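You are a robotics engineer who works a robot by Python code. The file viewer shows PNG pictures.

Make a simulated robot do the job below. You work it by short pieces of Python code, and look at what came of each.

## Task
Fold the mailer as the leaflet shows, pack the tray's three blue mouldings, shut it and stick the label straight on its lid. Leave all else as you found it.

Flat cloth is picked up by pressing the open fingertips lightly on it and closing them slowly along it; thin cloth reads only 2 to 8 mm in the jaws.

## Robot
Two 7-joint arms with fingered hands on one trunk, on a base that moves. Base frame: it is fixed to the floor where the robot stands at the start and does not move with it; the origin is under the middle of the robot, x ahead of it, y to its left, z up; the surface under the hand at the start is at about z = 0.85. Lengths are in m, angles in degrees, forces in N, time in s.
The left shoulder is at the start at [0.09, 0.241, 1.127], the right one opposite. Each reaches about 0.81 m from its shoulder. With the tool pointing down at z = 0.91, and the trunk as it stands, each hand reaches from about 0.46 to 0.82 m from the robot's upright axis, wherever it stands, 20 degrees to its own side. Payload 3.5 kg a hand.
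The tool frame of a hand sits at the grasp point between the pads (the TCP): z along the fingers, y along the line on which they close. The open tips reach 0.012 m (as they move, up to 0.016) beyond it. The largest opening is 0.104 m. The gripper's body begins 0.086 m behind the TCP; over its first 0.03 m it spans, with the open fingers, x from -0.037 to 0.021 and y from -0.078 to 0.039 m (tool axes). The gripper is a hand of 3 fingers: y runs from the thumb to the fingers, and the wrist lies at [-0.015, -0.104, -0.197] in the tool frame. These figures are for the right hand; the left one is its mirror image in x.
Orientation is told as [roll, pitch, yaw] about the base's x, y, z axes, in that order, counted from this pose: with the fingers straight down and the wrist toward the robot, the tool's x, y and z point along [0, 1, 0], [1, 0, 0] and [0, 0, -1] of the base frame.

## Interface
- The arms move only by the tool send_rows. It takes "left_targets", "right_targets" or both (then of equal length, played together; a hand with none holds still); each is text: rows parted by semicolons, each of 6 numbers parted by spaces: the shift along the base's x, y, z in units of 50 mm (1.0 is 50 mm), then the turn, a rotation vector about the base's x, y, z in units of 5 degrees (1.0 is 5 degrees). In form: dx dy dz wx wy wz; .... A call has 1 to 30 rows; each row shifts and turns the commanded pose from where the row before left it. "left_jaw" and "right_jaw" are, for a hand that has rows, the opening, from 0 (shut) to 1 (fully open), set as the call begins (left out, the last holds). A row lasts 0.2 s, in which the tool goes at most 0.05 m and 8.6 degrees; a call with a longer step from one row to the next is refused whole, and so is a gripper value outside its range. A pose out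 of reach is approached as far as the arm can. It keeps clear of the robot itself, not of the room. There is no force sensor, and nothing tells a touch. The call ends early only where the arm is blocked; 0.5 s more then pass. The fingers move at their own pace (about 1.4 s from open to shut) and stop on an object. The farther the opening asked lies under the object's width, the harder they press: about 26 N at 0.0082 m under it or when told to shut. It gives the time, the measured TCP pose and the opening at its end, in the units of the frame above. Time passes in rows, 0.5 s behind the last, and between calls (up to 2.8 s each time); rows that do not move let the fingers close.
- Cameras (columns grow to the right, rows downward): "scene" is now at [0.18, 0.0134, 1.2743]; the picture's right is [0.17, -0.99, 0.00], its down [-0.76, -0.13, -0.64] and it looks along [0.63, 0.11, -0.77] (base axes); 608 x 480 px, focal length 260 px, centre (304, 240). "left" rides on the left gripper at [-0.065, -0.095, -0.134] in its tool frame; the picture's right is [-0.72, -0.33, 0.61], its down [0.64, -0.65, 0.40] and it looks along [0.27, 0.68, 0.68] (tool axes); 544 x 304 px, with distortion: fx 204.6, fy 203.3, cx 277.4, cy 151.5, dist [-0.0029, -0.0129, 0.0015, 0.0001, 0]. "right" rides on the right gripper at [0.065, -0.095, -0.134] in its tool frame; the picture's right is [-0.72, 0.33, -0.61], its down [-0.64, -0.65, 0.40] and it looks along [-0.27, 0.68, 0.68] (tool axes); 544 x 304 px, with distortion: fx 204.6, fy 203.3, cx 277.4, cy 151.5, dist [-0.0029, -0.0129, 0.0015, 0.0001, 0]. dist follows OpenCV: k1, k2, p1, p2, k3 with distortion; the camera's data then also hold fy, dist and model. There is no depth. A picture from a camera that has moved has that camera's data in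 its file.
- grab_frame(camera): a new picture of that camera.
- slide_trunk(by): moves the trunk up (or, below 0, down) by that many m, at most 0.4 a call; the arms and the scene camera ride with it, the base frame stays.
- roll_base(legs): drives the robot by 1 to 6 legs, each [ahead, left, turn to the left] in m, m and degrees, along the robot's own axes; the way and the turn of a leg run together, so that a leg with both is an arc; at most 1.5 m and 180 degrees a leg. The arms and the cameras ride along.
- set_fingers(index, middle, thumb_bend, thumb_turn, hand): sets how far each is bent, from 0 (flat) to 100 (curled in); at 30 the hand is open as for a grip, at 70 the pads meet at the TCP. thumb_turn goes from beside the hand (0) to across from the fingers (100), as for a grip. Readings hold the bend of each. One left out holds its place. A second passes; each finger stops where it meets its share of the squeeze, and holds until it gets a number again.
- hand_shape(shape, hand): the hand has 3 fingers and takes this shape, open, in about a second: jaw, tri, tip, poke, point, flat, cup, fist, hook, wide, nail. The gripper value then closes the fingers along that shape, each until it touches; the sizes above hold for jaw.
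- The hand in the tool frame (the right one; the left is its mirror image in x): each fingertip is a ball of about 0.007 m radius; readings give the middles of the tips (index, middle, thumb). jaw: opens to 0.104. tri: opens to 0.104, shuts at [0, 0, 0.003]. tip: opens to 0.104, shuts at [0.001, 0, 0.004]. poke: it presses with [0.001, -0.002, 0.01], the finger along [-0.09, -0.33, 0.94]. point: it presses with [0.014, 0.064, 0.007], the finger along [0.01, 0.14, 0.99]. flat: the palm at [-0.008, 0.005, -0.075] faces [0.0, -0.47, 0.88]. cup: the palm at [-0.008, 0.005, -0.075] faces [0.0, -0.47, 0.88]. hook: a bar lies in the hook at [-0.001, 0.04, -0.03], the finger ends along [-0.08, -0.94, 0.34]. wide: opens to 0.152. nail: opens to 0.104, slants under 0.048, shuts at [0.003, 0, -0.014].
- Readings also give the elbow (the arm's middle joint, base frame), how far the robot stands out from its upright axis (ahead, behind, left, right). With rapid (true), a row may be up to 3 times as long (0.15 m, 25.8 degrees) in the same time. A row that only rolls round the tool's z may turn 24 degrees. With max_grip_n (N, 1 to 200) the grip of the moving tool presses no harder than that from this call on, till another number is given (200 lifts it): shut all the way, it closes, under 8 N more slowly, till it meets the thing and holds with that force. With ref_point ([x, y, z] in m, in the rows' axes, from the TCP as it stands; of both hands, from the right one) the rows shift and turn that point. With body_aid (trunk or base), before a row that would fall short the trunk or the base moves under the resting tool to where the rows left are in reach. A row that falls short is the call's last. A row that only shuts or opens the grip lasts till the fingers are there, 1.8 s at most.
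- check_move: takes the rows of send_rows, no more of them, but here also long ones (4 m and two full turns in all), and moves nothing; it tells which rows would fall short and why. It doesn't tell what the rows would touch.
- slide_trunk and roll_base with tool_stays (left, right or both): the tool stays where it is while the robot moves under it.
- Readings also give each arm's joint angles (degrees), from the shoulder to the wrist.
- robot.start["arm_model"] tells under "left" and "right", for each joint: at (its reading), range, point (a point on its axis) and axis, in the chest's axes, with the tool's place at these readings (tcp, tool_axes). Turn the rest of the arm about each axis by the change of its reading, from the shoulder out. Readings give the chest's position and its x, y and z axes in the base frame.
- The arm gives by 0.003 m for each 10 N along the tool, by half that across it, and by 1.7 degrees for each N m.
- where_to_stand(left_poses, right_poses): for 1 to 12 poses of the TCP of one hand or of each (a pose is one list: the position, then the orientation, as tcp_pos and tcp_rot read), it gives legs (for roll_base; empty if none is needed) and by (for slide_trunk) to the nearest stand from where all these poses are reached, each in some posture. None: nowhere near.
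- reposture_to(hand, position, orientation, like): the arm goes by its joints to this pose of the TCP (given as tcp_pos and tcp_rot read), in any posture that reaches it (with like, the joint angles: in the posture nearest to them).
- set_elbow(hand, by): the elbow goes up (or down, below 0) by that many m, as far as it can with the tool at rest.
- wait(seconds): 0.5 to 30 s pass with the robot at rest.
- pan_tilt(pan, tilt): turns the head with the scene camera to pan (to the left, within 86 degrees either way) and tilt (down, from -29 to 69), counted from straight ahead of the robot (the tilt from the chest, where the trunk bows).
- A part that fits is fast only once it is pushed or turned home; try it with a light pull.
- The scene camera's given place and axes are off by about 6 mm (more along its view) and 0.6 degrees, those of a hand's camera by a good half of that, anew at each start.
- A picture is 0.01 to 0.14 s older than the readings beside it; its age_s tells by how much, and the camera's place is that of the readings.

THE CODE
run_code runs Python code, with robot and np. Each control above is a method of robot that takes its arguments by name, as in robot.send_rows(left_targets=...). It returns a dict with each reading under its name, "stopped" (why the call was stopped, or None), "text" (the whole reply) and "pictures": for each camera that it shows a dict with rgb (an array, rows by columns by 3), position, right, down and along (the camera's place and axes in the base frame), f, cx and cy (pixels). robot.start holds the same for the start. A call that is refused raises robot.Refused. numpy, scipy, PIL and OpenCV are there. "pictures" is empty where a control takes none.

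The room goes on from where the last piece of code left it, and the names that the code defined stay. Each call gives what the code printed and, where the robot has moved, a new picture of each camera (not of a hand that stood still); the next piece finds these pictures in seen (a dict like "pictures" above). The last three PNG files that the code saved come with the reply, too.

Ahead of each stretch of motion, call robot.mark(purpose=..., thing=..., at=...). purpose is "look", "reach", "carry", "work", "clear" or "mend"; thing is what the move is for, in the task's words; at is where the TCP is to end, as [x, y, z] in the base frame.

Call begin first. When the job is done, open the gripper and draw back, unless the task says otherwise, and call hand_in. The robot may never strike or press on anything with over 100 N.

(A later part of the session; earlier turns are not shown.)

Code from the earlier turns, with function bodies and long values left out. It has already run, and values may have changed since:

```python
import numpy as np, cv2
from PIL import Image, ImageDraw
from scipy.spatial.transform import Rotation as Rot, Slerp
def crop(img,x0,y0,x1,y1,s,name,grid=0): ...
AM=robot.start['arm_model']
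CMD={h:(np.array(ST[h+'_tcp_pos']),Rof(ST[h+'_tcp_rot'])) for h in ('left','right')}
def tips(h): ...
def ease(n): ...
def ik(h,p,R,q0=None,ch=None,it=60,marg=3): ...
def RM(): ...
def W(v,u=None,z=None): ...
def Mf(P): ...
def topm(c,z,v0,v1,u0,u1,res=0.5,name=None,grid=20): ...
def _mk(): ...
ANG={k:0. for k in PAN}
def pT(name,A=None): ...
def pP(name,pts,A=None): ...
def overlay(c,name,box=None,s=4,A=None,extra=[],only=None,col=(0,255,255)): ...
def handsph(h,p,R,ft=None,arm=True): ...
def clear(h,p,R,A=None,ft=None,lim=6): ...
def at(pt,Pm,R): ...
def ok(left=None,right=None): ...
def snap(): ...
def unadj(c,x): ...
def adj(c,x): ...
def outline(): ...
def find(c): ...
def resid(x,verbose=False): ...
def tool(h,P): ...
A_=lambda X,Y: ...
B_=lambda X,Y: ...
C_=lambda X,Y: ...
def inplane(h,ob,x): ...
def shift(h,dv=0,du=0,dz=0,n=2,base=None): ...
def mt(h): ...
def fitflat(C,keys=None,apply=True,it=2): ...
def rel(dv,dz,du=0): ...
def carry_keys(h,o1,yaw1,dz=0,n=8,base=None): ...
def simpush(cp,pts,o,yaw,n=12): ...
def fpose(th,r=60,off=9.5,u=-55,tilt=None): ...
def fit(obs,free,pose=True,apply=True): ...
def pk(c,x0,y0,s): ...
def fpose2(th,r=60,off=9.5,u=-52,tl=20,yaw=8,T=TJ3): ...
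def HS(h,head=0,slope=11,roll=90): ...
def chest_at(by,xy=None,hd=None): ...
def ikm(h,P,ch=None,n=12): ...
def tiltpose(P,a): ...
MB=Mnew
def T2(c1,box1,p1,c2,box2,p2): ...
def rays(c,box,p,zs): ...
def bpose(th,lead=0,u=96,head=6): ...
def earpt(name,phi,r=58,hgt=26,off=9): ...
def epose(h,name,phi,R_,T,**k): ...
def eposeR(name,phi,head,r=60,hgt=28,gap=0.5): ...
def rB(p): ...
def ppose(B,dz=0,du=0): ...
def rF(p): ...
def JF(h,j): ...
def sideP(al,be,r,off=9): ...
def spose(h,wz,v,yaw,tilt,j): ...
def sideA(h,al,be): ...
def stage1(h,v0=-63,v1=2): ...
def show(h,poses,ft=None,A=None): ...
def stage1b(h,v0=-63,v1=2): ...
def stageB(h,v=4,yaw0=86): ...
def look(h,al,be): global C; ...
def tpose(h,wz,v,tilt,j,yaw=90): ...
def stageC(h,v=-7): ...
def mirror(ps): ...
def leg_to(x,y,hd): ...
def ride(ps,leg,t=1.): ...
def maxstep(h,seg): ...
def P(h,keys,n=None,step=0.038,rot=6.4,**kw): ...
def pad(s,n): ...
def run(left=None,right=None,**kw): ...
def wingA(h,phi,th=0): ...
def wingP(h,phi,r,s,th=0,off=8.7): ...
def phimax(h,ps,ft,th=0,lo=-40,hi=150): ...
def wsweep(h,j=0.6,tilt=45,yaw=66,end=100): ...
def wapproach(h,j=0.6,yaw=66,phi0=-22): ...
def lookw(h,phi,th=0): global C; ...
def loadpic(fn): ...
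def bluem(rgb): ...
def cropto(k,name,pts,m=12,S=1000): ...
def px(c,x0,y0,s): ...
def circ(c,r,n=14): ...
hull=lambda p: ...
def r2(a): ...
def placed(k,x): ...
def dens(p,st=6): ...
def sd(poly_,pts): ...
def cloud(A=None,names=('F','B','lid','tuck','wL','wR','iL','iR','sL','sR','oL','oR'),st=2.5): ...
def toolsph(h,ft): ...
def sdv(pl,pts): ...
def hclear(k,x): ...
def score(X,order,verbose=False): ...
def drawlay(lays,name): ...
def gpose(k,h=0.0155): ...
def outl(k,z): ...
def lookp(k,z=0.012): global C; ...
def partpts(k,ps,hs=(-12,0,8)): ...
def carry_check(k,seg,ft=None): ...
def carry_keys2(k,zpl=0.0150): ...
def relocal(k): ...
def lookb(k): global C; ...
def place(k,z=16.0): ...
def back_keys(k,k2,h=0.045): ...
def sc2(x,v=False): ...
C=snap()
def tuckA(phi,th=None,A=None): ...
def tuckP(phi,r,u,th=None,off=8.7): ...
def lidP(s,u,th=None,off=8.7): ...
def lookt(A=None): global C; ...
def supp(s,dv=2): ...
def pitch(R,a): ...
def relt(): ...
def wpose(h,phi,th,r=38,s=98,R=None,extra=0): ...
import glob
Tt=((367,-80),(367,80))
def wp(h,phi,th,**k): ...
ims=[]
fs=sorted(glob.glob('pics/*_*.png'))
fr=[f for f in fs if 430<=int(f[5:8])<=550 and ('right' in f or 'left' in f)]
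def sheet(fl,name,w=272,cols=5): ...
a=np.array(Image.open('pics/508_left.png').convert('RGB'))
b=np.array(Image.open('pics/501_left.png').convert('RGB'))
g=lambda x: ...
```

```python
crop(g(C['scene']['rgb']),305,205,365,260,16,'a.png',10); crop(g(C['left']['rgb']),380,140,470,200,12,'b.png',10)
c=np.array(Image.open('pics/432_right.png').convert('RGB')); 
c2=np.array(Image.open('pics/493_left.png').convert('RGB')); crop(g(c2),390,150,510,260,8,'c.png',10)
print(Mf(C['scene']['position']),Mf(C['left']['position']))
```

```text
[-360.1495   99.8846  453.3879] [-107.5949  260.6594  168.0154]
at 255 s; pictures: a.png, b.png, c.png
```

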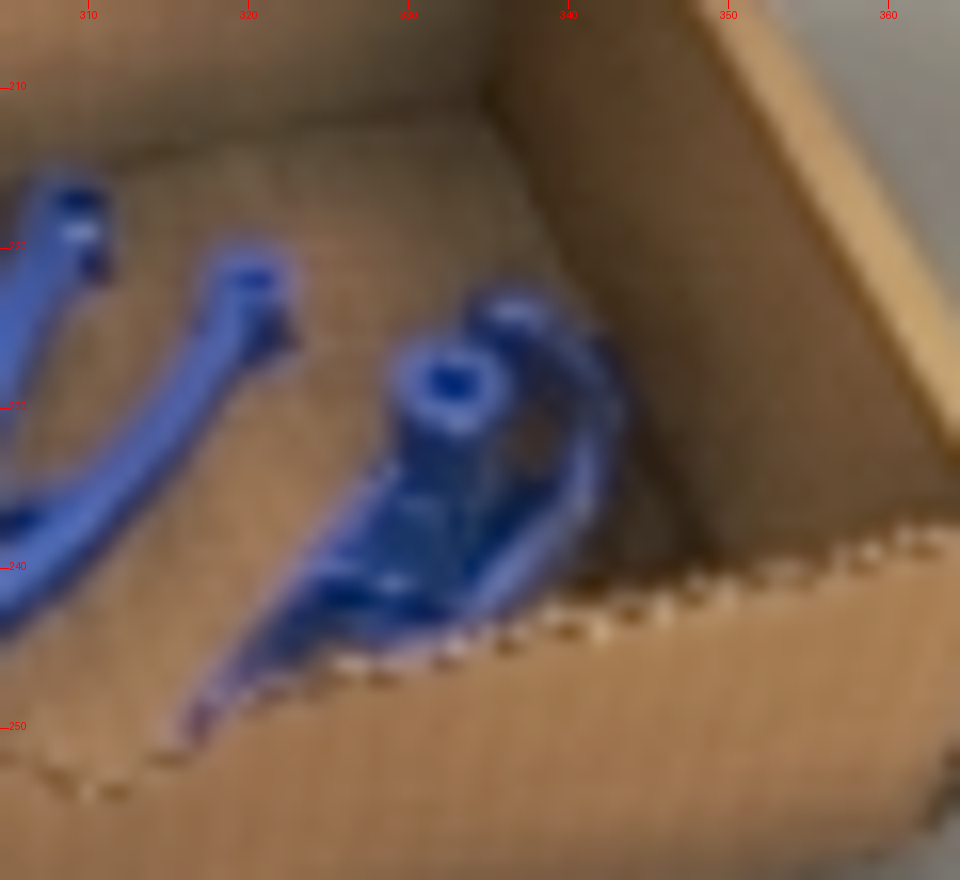

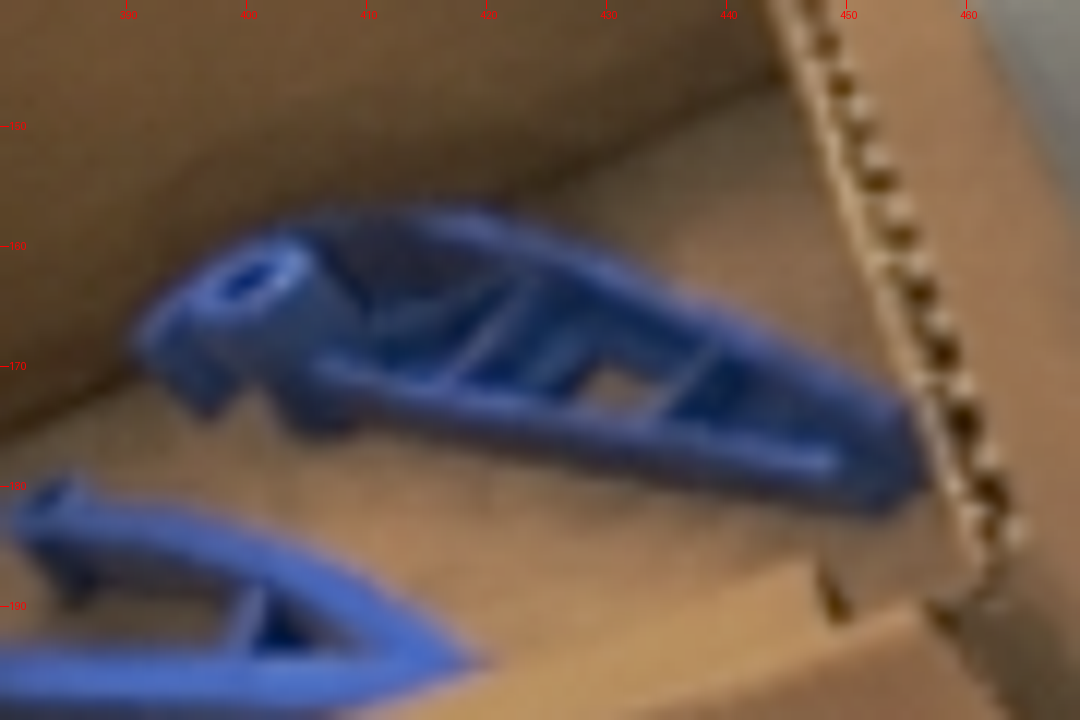

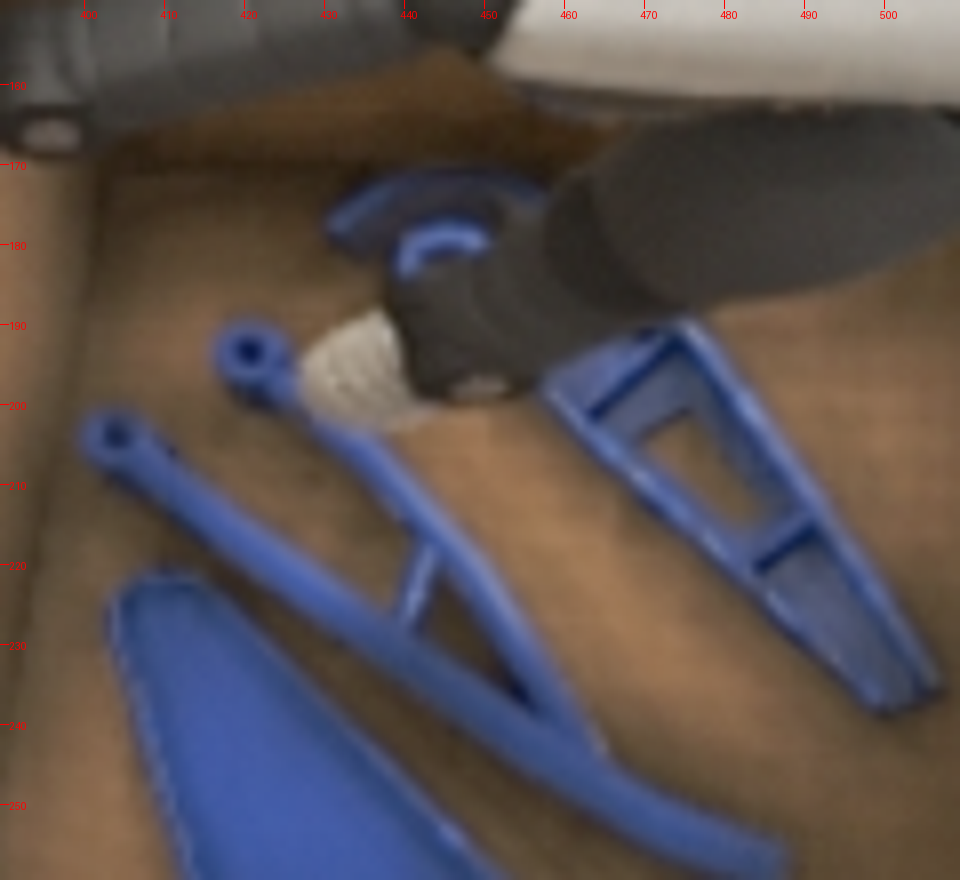

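```python
def rotlid(Pw,d):
    """turn a world point about the lid hinge by d degrees (closing)"""
    A=dict(ANG); A['lid']=ANG['lid']+d
    T=pT('lid',A)@np.linalg.inv(pT('lid')); return W(T[:3,:3]@Mf(Pw)+T[:3,3])
arc={}
ds=ease(11)*(61-ANG['lid'])
for h in ('left','right'):
    p,R=CMD[h]; t0=tips(h)[0]
    arc[h]=[(p+rotlid(t0,d)-t0,R) for d in ds]
    for (p1,R1),d in list(zip(arc[h],ds))[-3:]:
        A=dict(ANG); A['lid']+=d; show(h,[(p1,R1)],None,A)
robot.mark(purpose='work',thing='mailer lid (wings into the box)',at=[float(x) for x in arc['right'][-1][0]])
r=run(arc['left'],arc['right'])
ANG['lid']=61
lookt(ANG)
```

```text
[0.513 0.18  0.933] [  0. -45. -49.] tips [[-21, 108, 107], [-5, 114, 107], [-39, 161, 53]] {'wL': ('indextip', -0.9)}
[0.512 0.179 0.927] [  0. -45. -49.] tips [[-23, 108, 100], [-7, 114, 101], [-41, 161, 46]] {'wL': ('indextip', -0.9)}
[0.511 0.179 0.922] [  0. -45. -49.] tips [[-24, 108, 95], [-8, 114, 96], [-42, 161, 42]] {'wL': ('indextip', -0.9)}
[ 0.593 -0.088  0.934] [  0. -45.  75.] tips [[-19, -114, 108], [-4, -122, 107], [-42, -164, 54]] {'wR': ('indextip', 3.9)}
[ 0.592 -0.088  0.927] [  0. -45.  75.] tips [[-21, -114, 101], [-6, -122, 101], [-44, -164, 47]] {'wR': ('indextip', 4.0)}
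[ 0.59  -0.089  0.922] [  0. -45.  75.] tips [[-22, -114, 96], [-7, -122, 96], [-45, -164, 42]] {'wR': ('indextip', 4.0)}
left t 257.4 pos [0.5113 0.178  0.9226] rpy [-0.3, -45.2, -48.6] err mm [ 0.8 -0.8  1. ] deg [-0.3  0.  -0. ] gap 0.061 bend [46.0, 46.0, 47.0, 100.0] q [11.9, 45.0, -18.5, 123.8, 74.8, -24.9, -29.3]
right t 257.4 pos [ 0.588  -0.0881  0.9224] rpy [0.0, -45.2, 75.3] err mm [-2.5  0.5  0.2] deg [ 0.2 -0.1  0.1] gap 0.0629 bend [46.0, 46.0, 46.0, 99.0] q [47.3, 41.0, -37.1, 81.1, -51.0, 55.8, 101.0]
L [[-24.0, 106.0, 96.0], [-8.0, 114.0, 97.0], [-41.0, 159.0, 42.0]] R [[-23.0, -111.0, 97.0], [-9.0, -121.0, 96.0], [-47.0, -163.0, 43.0]]
at 257 s; pictures: scene, right, left, a.png, b.png, c.png
```

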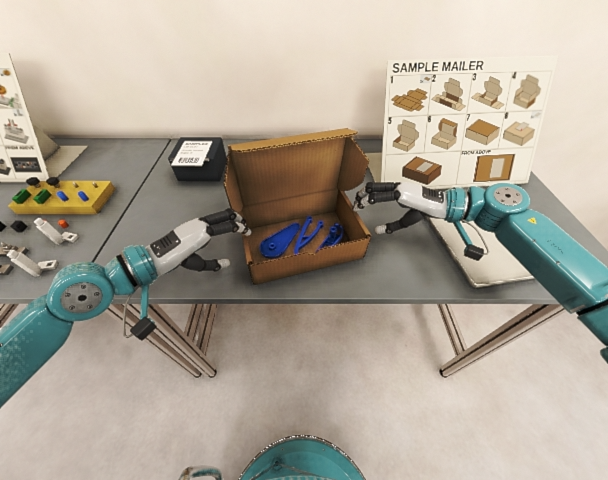

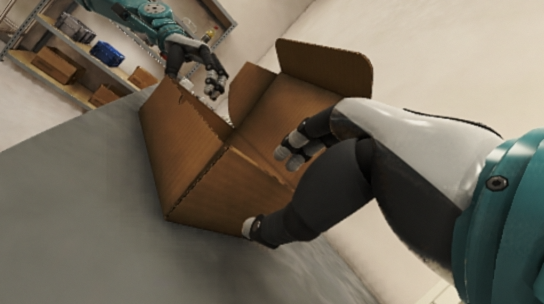

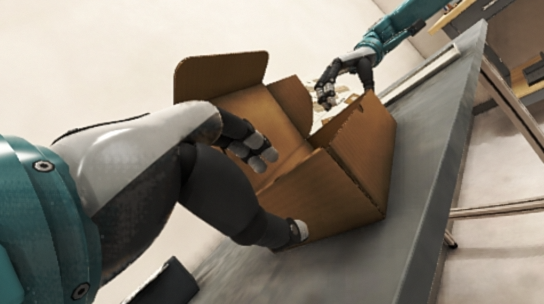

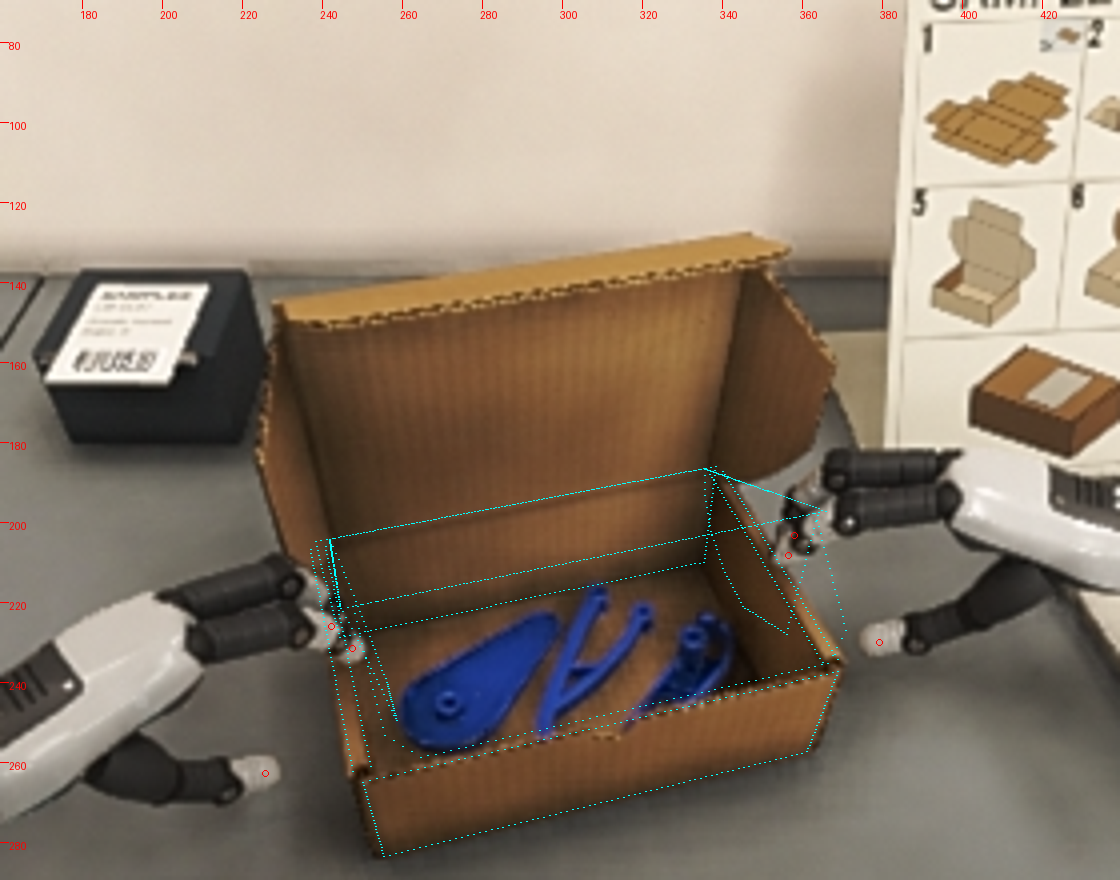

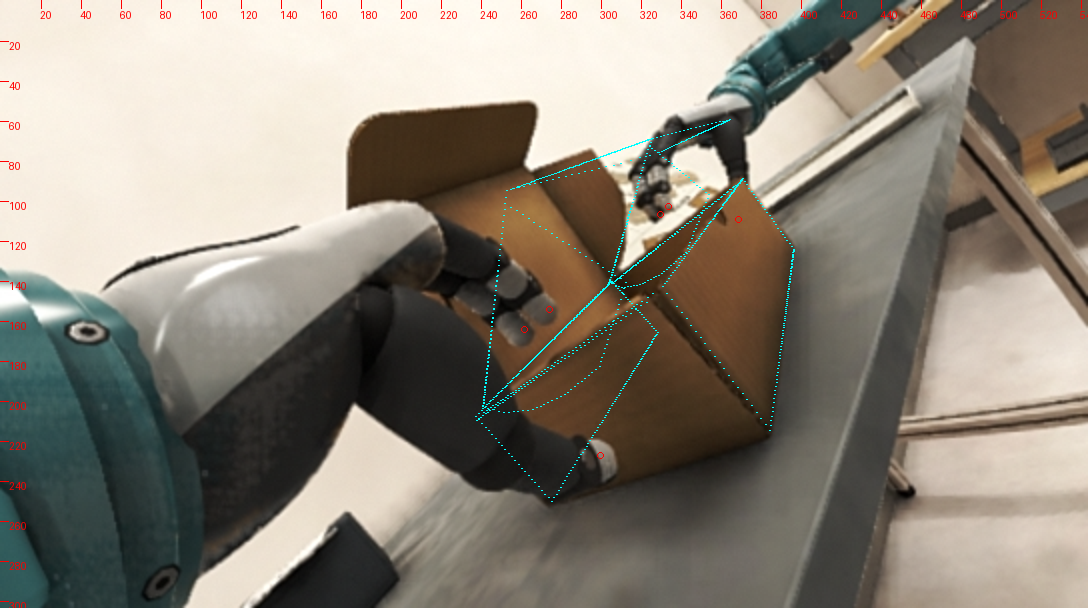

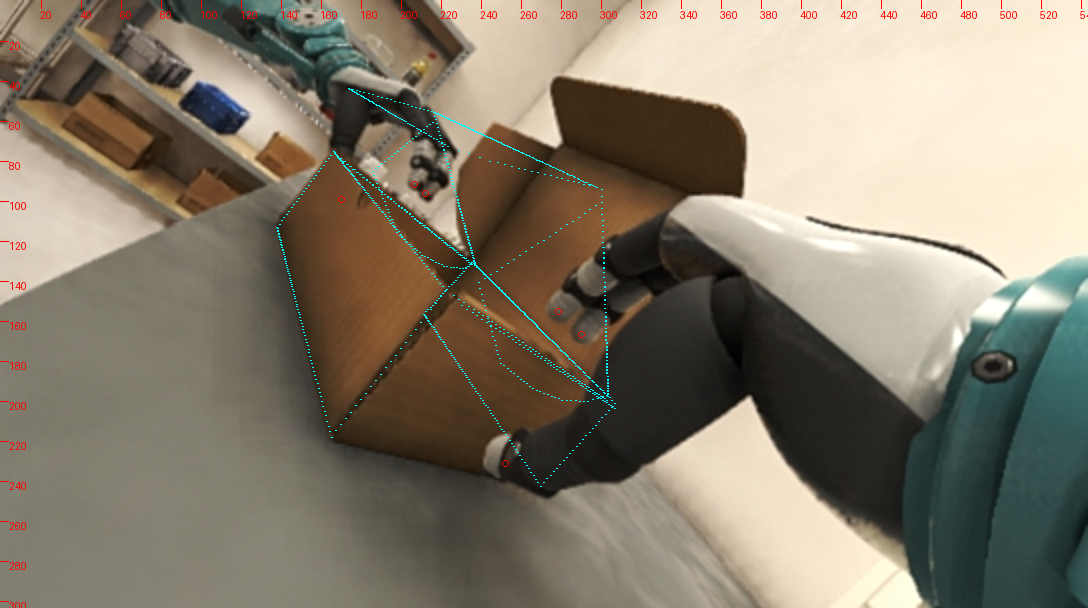

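```python
ANG.update(lid=9.5,wL=72,wR=71)
l=pk(C['left'],0,0,2); r_=pk(C['right'],0,0,2); s=pk(C['scene'],160,70,4)
obs=[l('wR',(274,-171),591,149),l('tuck',Tt,400,112),l('tuck',Tt,520,102),l('lid',(301,-107),530,178),
 l('base',(-78,118,0),770,434),l('base',(78,118,0),553,503),l('base',(-78,-116,0),795,246),
 r_('wL',(274,171),493,124),r_('tuck',Tt,570,78),r_('tuck',Tt,700,102),
 r_('base',(-78,-118,0),333,438),r_('base',(-78,116,0),277,228),
 s('base',(-78,116,0),373,856),s('base',(-78,-116,0),815,750),s('lid',(301,107),273,301),s('lid',(301,-107),752,233),s('wL',(274,171),259,459),s('wR',(274,-171),836,360)]
fit(obs,['wL','wR','lid','tuck'])
print(MB)
overlay(C['scene'],'a.png',box=(210,115,390,295),s=6,only=['B','lid','tuck','wL','wR','F','sL','sR'])
p0=np.array(Image.open('pics/554_left.png').convert('RGB')); p1=np.array(Image.open('pics/555_right.png').convert('RGB'))
crop(g(p0),305,185,365,230,14,'b.png',10); crop(g(p1),195,180,255,230,14,'c.png',10)
print(AM['right']['range'],AM['left']['range'])
```

```text
shift [ 1.4 -1.6] dyaw -0.01 {'wL': np.float64(71.4), 'wR': np.float64(70.6), 'lid': np.float64(9.0), 'tuck': np.float64(58.9)} res [ 0.8 -0.2 -0.7 -0.4 -1.4 -6.   0.4  1.3 -1.8  1.6 -0.3  1.9  1.1  0.2  0.3  0.6 -0.6  5.8 -0.5  0.6  2.7  0.4 -0.9  0.4  0.7 -0.1  0.4 -0.3 -0.1  0.1 -0.1
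 -0.1]
{'o': array([0.5812, 0.0553, 0.8503]), 'yaw': np.float64(16.736674919454302)}
[[-66.0, 170.0], [-23.0, 147.0], [-147.0, 147.0], [2.0, 144.0], [-164.0, 164.0], [-115.0, 115.0], [-172.0, 172.0]] [[-66.0, 170.0], [-23.0, 147.0], [-147.0, 147.0], [2.0, 144.0], [-164.0, 164.0], [-115.0, 115.0], [-172.0, 172.0]]
at 257 s; pictures: a.png, b.png, c.png
```

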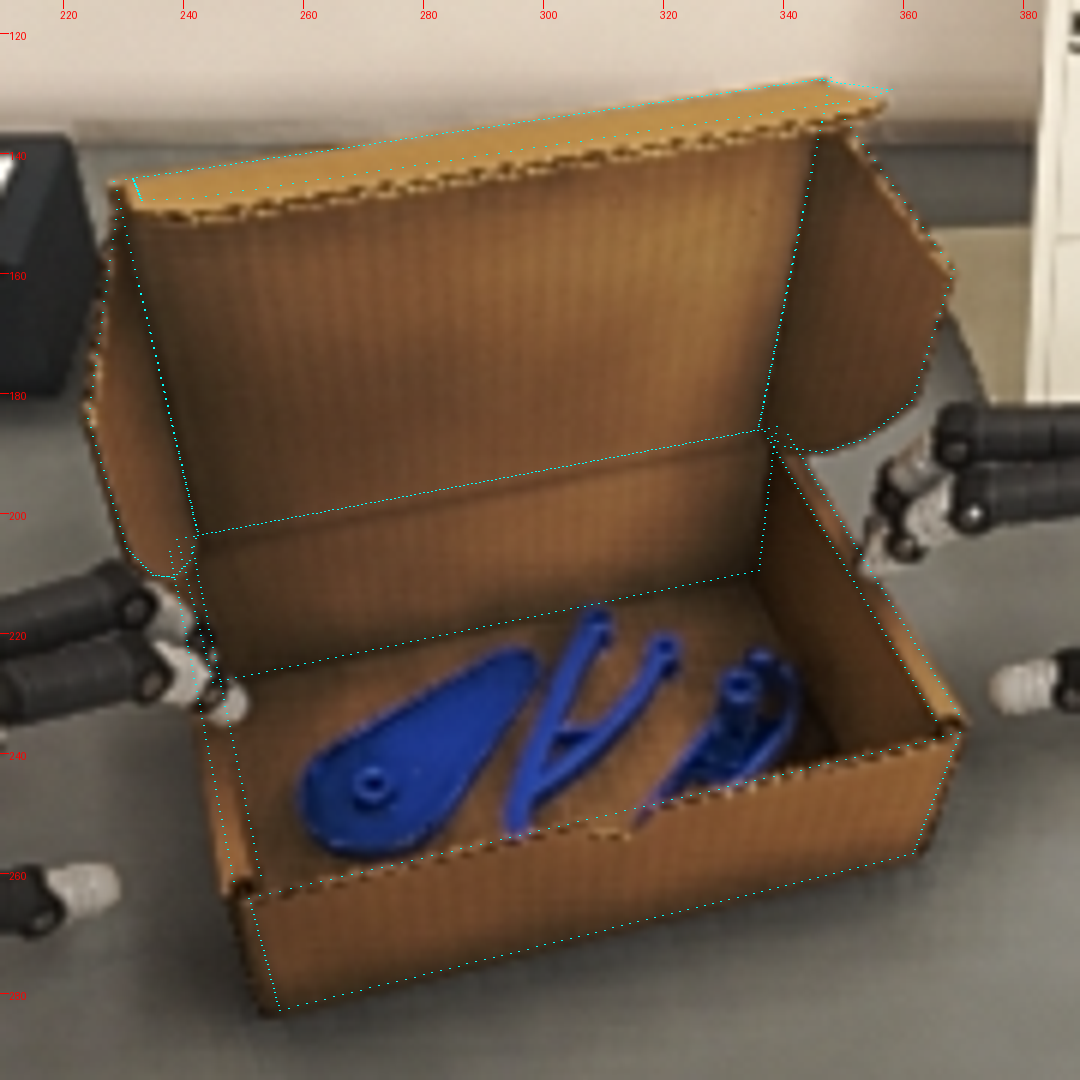

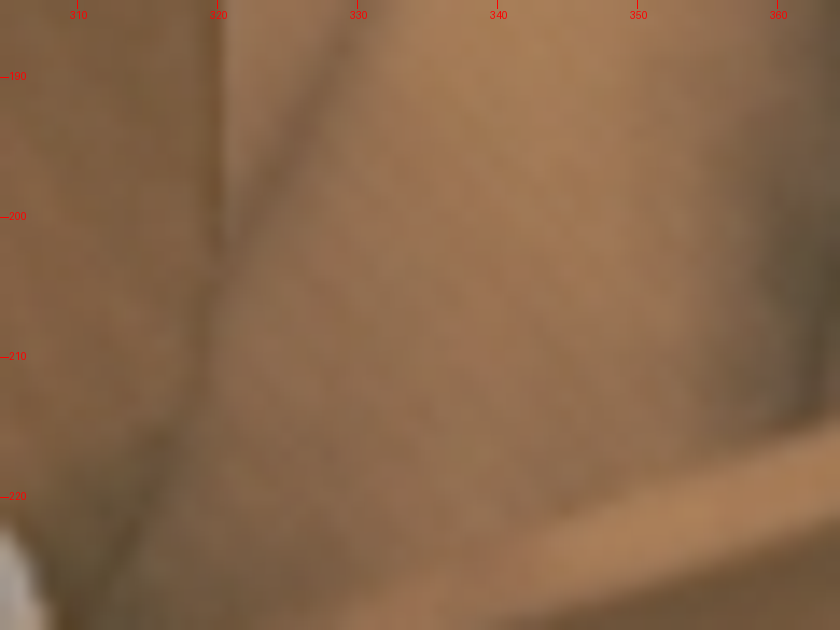

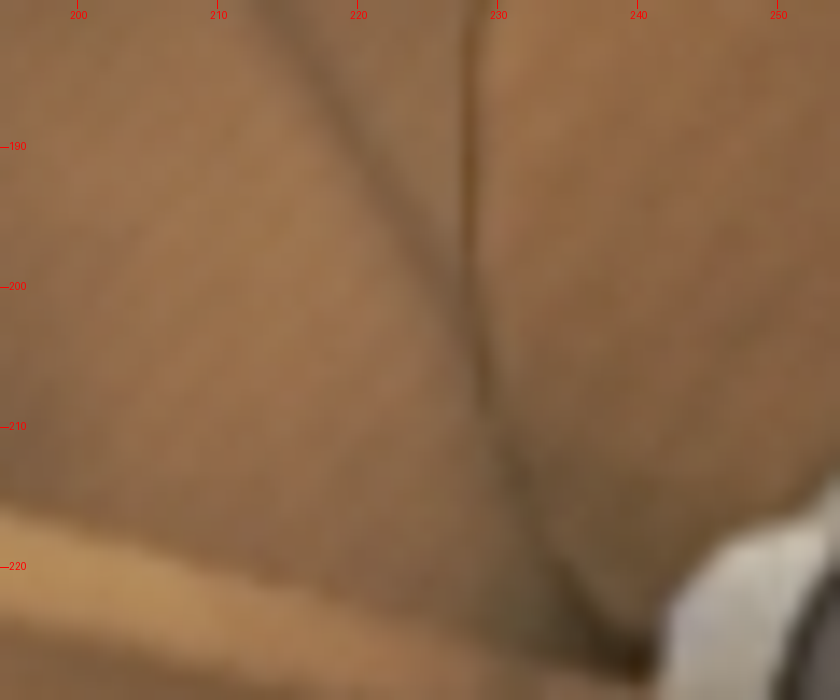

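```python
ANG['tuck']=61
def cornerR(h,a,b,c,th):
    """hand z leans a deg inward from the lid's down direction, y turned b deg from 'backward'; c: extra pitch; th: lid angle"""
    sg=1 if h=='left' else -1; a,b=np.radians([a,b])
    z=np.array([0,-sg*np.sin(a),-np.cos(a)]); e=np.array([0,-sg*np.cos(a),np.sin(a)])
    y=np.cos(b)*np.array([1,0,0])+np.sin(b)*e; x=np.cross(y,z)
    return pitch(RM()@np.array([x,y,z]).T,th+ANG['B']-90+c)
def lidloc(Pm,A=None):
    T=pT('lid',A); return (np.array(Pm)-T[:3,3])@T[:3,:3]-[151,0,1.5]
def cpose(h,par,th,phi=98,out=0,back=0):
    a,b,c,j,s=par; sg=1 if h=='left' else -1; R=cornerR(h,a,b,c,th); ft=np.array(JF(h,j))
    A=dict(ANG); A['lid']=th; T=pT('lid',A); Rl=(RM()@T[:3,:3]).T@R
    d=(ft[0]-ft[2])@Rl.T*1000          # index relative to thumb, lid coords (s,u,n)
    n=-8.7-d[2]-back; ph=np.radians(phi)
    r=(n+8.9*np.cos(ph))/np.sin(ph); u=107+r*np.cos(ph)+8.9*np.sin(ph)+out
    return at(ft[2],pP('lid',[(151+s,sg*u,1.5+n)],A)[0],R)
print(np.round(pitch(np.eye(3),30)@RM()@[0,0,-1],2))
for h in ('left','right'):
  for a in (35,50):
    for b in (35,50):
      for c in (0,-12):
        j=(46/np.cos(np.radians(b))-15)/104
        par=(a,b,c,j,90); out=[]
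        for th in (9,33,56):
            ps=cpose(h,par,th); A=dict(ANG); A.update(lid=th,wL=98,wR=98); k=ikm(h,ps,n=3)
            out.append((k[0] if k else None,{n:v for n,v in clear(h,*ps,A,JF(h,j),3).items() if 'tip' not in v[0] or n[0] not in 'lw'}))
        ps=cpose(h,par,9); print(h,a,b,c,round(j,2),np.round(lidloc(Mf(ps[0]+np.array(JF(h,j))@ps[1].T))).astype(int).tolist(),out)
```

```text
[ 0.48  0.14 -0.87]
left 35 35 0 0.4 [[110, 80, -9], [102, 92, -18], [90, 111, 34]] [(27, {}), (13, {}), (15, {})]
left 35 35 -12 0.4 [[101, 80, -9], [91, 91, -17], [90, 111, 37]] [(33, {}), (16, {}), (13, {})]
left 35 50 0 0.54 [[123, 63, -9], [117, 72, -22], [90, 111, 33]] [(33, {}), (17, {}), (15, {})]
left 35 50 -12 0.54 [[114, 62, -9], [105, 71, -20], [90, 111, 39]] [(38, {}), (20, {}), (15, {})]
left 50 35 0 0.4 [[118, 87, -9], [107, 96, -18], [90, 111, 34]] [(29, {}), (20, {}), (24, {})]
left 50 35 -12 0.4 [[108, 86, -9], [96, 95, -16], [90, 111, 39]] [(32, {}), (20, {}), (21, {})]
left 50 50 0 0.54 [[134, 73, -9], [126, 80, -22], [90, 111, 33]] [(34, {}), (24, {}), (25, {})]
left 50 50 -12 0.54 [[125, 72, -9], [114, 79, -20], [90, 110, 41]] [(36, {}), (25, {}), (24, {})]
right 35 35 0 0.4 [[110, -80, -9], [102, -92, -18], [90, -111, 34]] [(25, {}), (52, {}), (50, {})]
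right 35 35 -12 0.4 [[101, -80, -9], [91, -91, -17], [90, -111, 37]] [(17, {}), (36, {}), (49, {})]
right 35 50 0 0.54 [[123, -63, -9], [117, -72, -22], [90, -111, 33]] [(44, {}), (59, {}), (53, {})]
right 35 50 -12 0.54 [[114, -62, -9], [105, -71, -20], [90, -111, 39]] [(36, {}), (53, {}), (53, {})]
right 50 35 0 0.4 [[118, -87, -9], [107, -96, -18], [90, -111, 34]] [(36, {}), (61, {}), (59, {})]
right 50 35 -12 0.4 [[108, -86, -9], [96, -95, -16], [90, -111, 39]] [(24, {}), (50, {}), (61, {})]
right 50 50 0 0.54 [[134, -73, -9], [126, -80, -22], [90, -111, 33]] [(47, {}), (56, {}), (50, {})]
right 50 50 -12 0.54 [[125, -72, -9], [114, -79, -20], [90, -110, 41]] [(41, {}), (57, {}), (54, {})]
at 257 s; pictures: none, as the robot has not moved
```

```python
par=(50,45,-6,0.48,88)
OFF={'left':np.array([-0.0005,0,-0.0005]),'right':np.array([0.002,0,0.0005])}
def cp(h,th,**k):
    p,R=cpose(h,par,th,**k); return (p+OFF[h],R)
seq={}
for h in ('left','right'):
    sg=1 if h=='left' else -1; p,R=CMD[h]
    g1=cp(h,9,out=62,back=6); g2=cp(h,9,out=30,back=5)
    Rm=Slerp([0,1],Rot.from_matrix([R,g1[1]]))(0.3).as_matrix()
    k1=(p+RM()@np.array([8,sg*38,18])/1000,Rm)
    a=P(h,[k1,g1,g2],n=9)
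    seq[h]=a
    show(h,a,JF(h,0.5))
print(len(seq['left']),len(seq['right']),ok(seq['left'],seq['right']))
sq={h:[cp(h,9,out=o,back=b) for o,b in ((21,4),(14,3.5),(9,3),(4,2.5),(0,2))] for h in seq}
for h in sq:
    for ps,ph in zip(sq[h],(71,76,84,92,98)):
        A=dict(ANG); A.update(wL=ph,wR=ph); show(h,[ps],JF(h,0.48),A)
```

```text
[0.509 0.193 0.925] [ -4. -45. -46.] tips [[-24, 127, 96], [-8, 134, 95], [-40, 172, 49]] {}
[0.507 0.21  0.932] [ -9. -44. -41.] tips [[-18, 144, 103], [-3, 151, 101], [-38, 188, 56]] {}
[0.508 0.218 0.943] [-15. -43. -36.] tips [[-13, 153, 114], [2, 160, 111], [-37, 195, 68]] {}
[0.521 0.222 0.965] [-21. -42. -31.] tips [[3, 153, 136], [17, 161, 131], [-26, 193, 90]] {}
[0.546 0.224 0.994] [-28. -40. -26.] tips [[29, 149, 164], [43, 157, 158], [-4, 187, 120]] {}
[0.571 0.226 1.018] [-33. -37. -21.] tips [[56, 144, 187], [69, 152, 180], [19, 180, 145]] {}
[0.588 0.226 1.028] [-38. -35. -17.] tips [[74, 141, 197], [86, 149, 189], [33, 175, 157]] {}
[0.595 0.215 1.029] [-39. -34. -17.] tips [[78, 128, 198], [90, 136, 189], [36, 162, 157]] {}
[0.598 0.195 1.029] [-39. -34. -17.] tips [[75, 108, 198], [88, 116, 189], [33, 142, 157]] {'lid': ('indextip', 5.5)}
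[ 0.595 -0.102  0.926] [  4. -45.  73.] tips [[-23, -130, 96], [-8, -138, 96], [-45, -173, 50]] {}
[ 0.602 -0.117  0.933] [  9. -44.  69.] tips [[-19, -147, 103], [-5, -156, 101], [-44, -189, 57]] {}
[ 0.613 -0.122  0.944] [ 15. -43.  65.] tips [[-9, -156, 114], [5, -164, 111], [-37, -196, 68]] {}
[ 0.632 -0.118  0.966] [ 21. -41.  61.] tips [[13, -158, 137], [27, -167, 132], [-19, -197, 92]] {}
[ 0.657 -0.11   0.995] [ 27. -39.  57.] tips [[40, -157, 165], [54, -166, 159], [5, -195, 121]] {}
[ 0.677 -0.097  1.019] [ 33. -37.  53.] tips [[64, -152, 189], [77, -160, 181], [26, -188, 146]] {}
[ 0.685 -0.085  1.029] [ 38. -35.  51.] tips [[77, -143, 198], [90, -151, 190], [36, -177, 158]] {}
[ 0.682 -0.068  1.03 ] [ 39. -34.  50.] tips [[79, -127, 199], [92, -134, 190], [38, -161, 158]] {}
[ 0.675 -0.052  1.03 ] [ 39. -34.  50.] tips [[78, -109, 199], [90, -116, 190], [36, -143, 158]] {}
9 9 True
[0.6   0.186 1.028] [-39. -34. -17.] tips [[74, 100, 197], [86, 107, 188], [33, 133, 158]] {'lid': ('indextip', 3.6), 'wL': ('thumbtip', 4.3)}
[0.602 0.179 1.028] [-39. -34. -17.] tips [[73, 92, 197], [85, 100, 188], [33, 125, 158]] {'lid': ('indextip', 3.1), 'wL': ('thumbtip', 0.8)}
[0.603 0.174 1.028] [-39. -34. -17.] tips [[73, 87, 197], [85, 95, 188], [32, 120, 157]] {'lid': ('indextip', 2.6), 'wL': ('thumbtip', 0.7)}
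[0.604 0.169 1.028] [-39. -34. -17.] tips [[72, 82, 197], [84, 90, 188], [32, 115, 157]] {'lid': ('indextip', 2.1), 'wL': ('thumbtip', 0.5)}
[0.604 0.165 1.028] [-39. -34. -17.] tips [[72, 78, 197], [84, 86, 188], [31, 111, 157]] {'lid': ('indextip', 1.6), 'wL': ('thumbtip', 0.1)}
[ 0.672 -0.043  1.029] [ 39. -34.  50.] tips [[76, -100, 198], [88, -108, 189], [36, -133, 159]] {'wR': ('thumbtip', 5.5)}
[ 0.669 -0.036  1.029] [ 39. -34.  50.] tips [[75, -93, 198], [88, -101, 189], [35, -126, 159]] {'lid': ('indextip', 5.6), 'wR': ('thumbtip', 1.8)}
[ 0.667 -0.032  1.029] [ 39. -34.  50.] tips [[75, -88, 198], [87, -96, 189], [35, -121, 158]] {'lid': ('indextip', 5.1), 'wR': ('thumbtip', 1.4)}
[ 0.665 -0.027  1.029] [ 39. -34.  50.] tips [[74, -83, 198], [87, -90, 189], [34, -116, 158]] {'lid': ('indextip', 4.6), 'wR': ('thumbtip', 0.9)}
[ 0.664 -0.023  1.029] [ 39. -34.  50.] tips [[74, -79, 198], [86, -86, 189], [34, -112, 158]] {'lid': ('indextip', 4.1), 'wR': ('thumbtip', 0.2)}
at 257 s; pictures: scene
```

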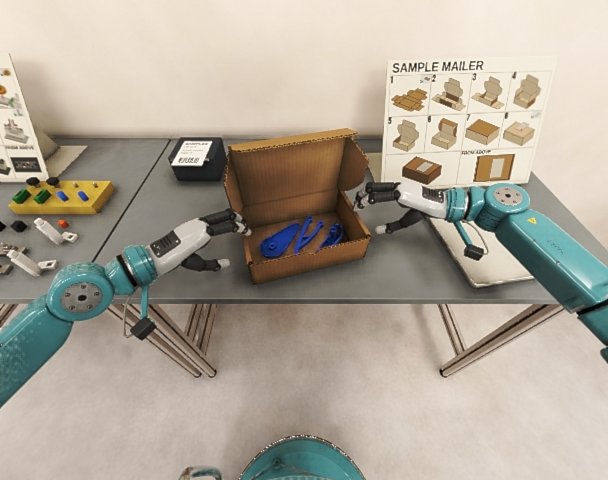

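```python
mx=0
for ps in seq['right']+sq['right']:
    for c_,r0,nm in handsph('right',*ps,JF('right',0.5)):
        if c_[1]-r0<-0.15: mx=max(mx,c_[0]+r0)
k=ik('right',*seq['right'][6]); print('max x near leaflet',round(mx,3),np.round(k[3][[3,5]],3))
if mx<0.75:
    robot.mark(purpose='mend',thing='wings of the mailer lid (new hold on the lid corners)',at=[float(x) for x in sq['right'][-1][0]])
    r=run(seq['left']+sq['left'],seq['right']+sq['right'],lj=0.48,rj=0.48)
    ANG.update(wL=98,wR=98)
    lookt(ANG)
```

```text
max x near leaflet 0.733 [[ 0.403 -0.267  1.107]
 [ 0.681 -0.3    1.09 ]]
left t 260.7 pos [0.605  0.1662 1.029 ] rpy [-38.6, -34.1, -16.5] err mm [0.6 1.  0.8] deg [0.3 0.3 0.3] gap 0.0502 bend [51.0, 50.0, 50.0, 100.0] q [42.7, 39.7, -24.8, 110.1, 71.0, -40.0, 16.9]
right t 260.7 pos [ 0.6624 -0.024   1.0287] rpy [38.6, -34.7, 50.4] err mm [-1.2 -0.7 -0.5] deg [ 0.1 -0.3  0.1] gap 0.0498 bend [51.0, 51.0, 50.0, 100.0] q [77.0, 23.5, -48.9, 49.1, -50.8, 67.5, 134.6]
L [[72.0, 80.0, 197.0], [85.0, 87.0, 188.0], [32.0, 112.0, 158.0]] R [[72.0, -79.0, 198.0], [85.0, -86.0, 188.0], [32.0, -112.0, 158.0]]
at 261 s; pictures: scene, right, left, a.png, b.png, c.png
```

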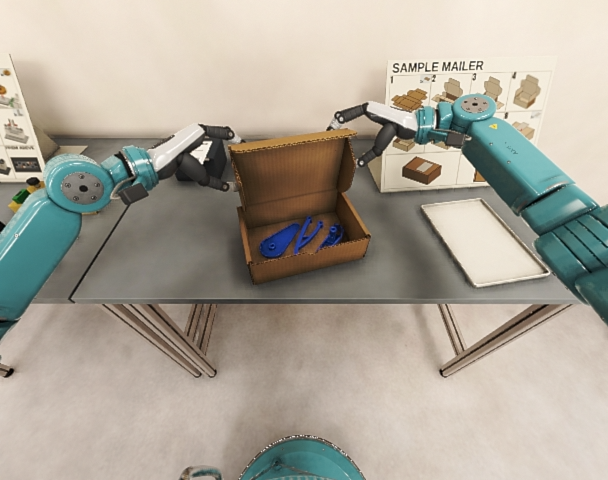

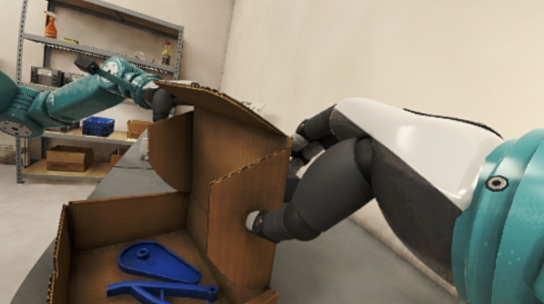

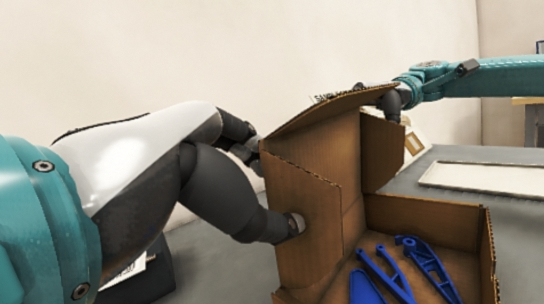

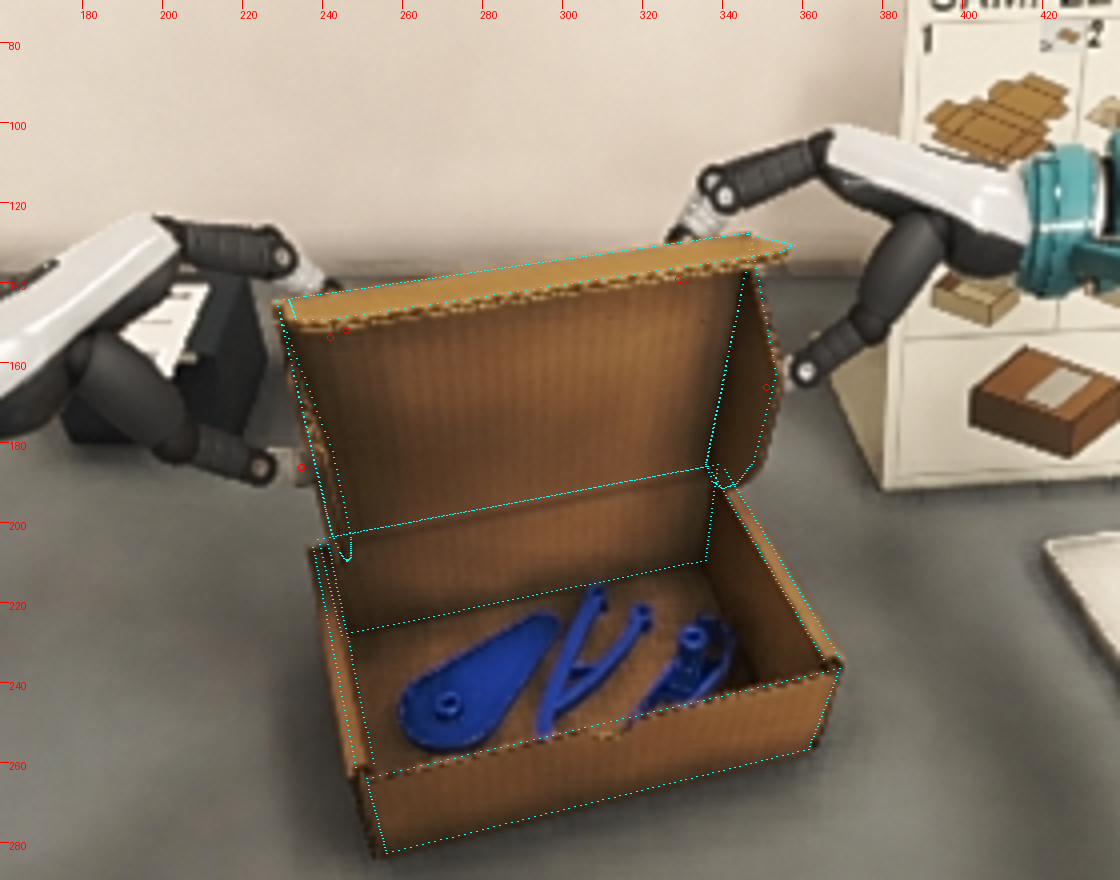

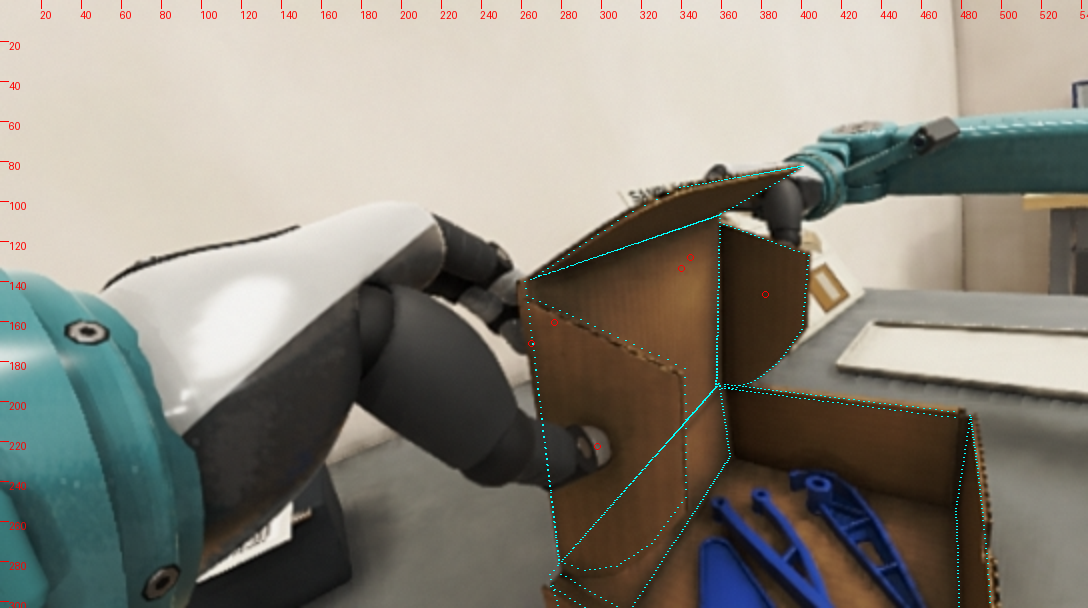

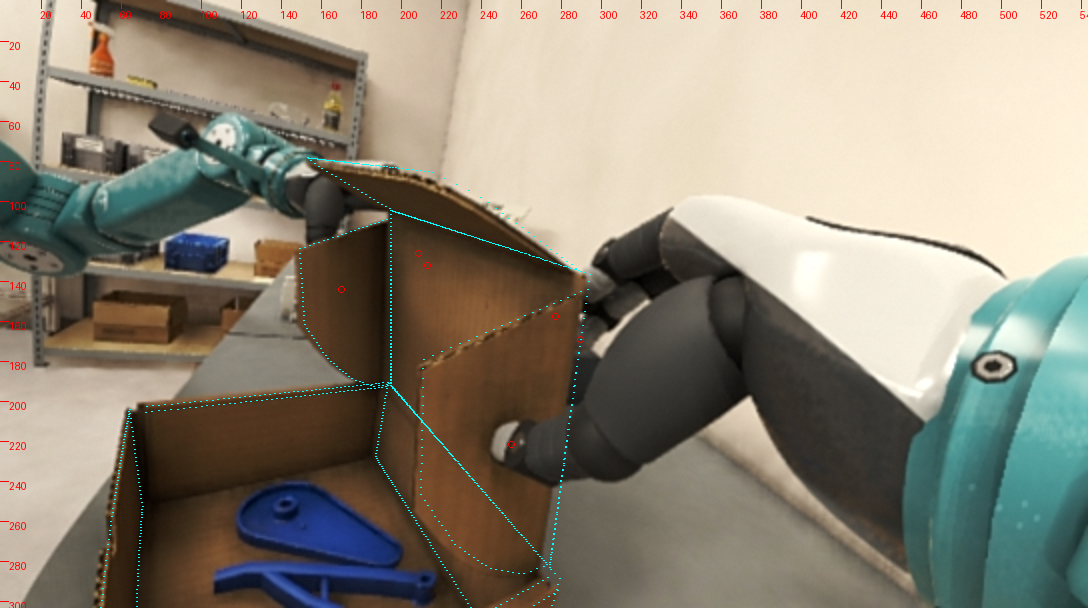

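```python
a1={h:[cp(h,t,out=-1,back=0) for t in (11,15,20,25,29,32)] for h in seq}
robot.mark(purpose='work',thing='mailer lid (wings into the box)',at=[float(x) for x in a1['right'][-1][0]])
r=run(a1['left'],a1['right'])
ANG.update(lid=32,wL=97,wR=97)
lookt(ANG)
```

```text
left t 262.4 pos [0.5663 0.1542 1.0112] rpy [-18.5, -52.0, -30.8] err mm [-0.1  1.7  1.6] deg [-0.   0.2  0.1] gap 0.0501 bend [50.0, 50.0, 51.0, 100.0] q [29.4, 42.2, -25.1, 120.9, 60.1, -22.8, 2.9]
right t 262.4 pos [ 0.6237 -0.0333  1.0098] rpy [18.4, -52.2, 64.3] err mm [-1.2  0.3 -0.8] deg [ 0.1  0.1 -0.1] gap 0.0501 bend [51.0, 51.0, 52.0, 100.0] q [59.9, 31.1, -38.9, 70.8, -47.0, 59.0, 113.6]
L [[24.0, 78.0, 185.0], [38.0, 87.0, 181.0], [1.0, 112.0, 133.0]] R [[24.0, -76.0, 184.0], [39.0, -84.0, 180.0], [2.0, -110.0, 132.0]]
at 262 s; pictures: scene, right, left, a.png, b.png, c.png
```

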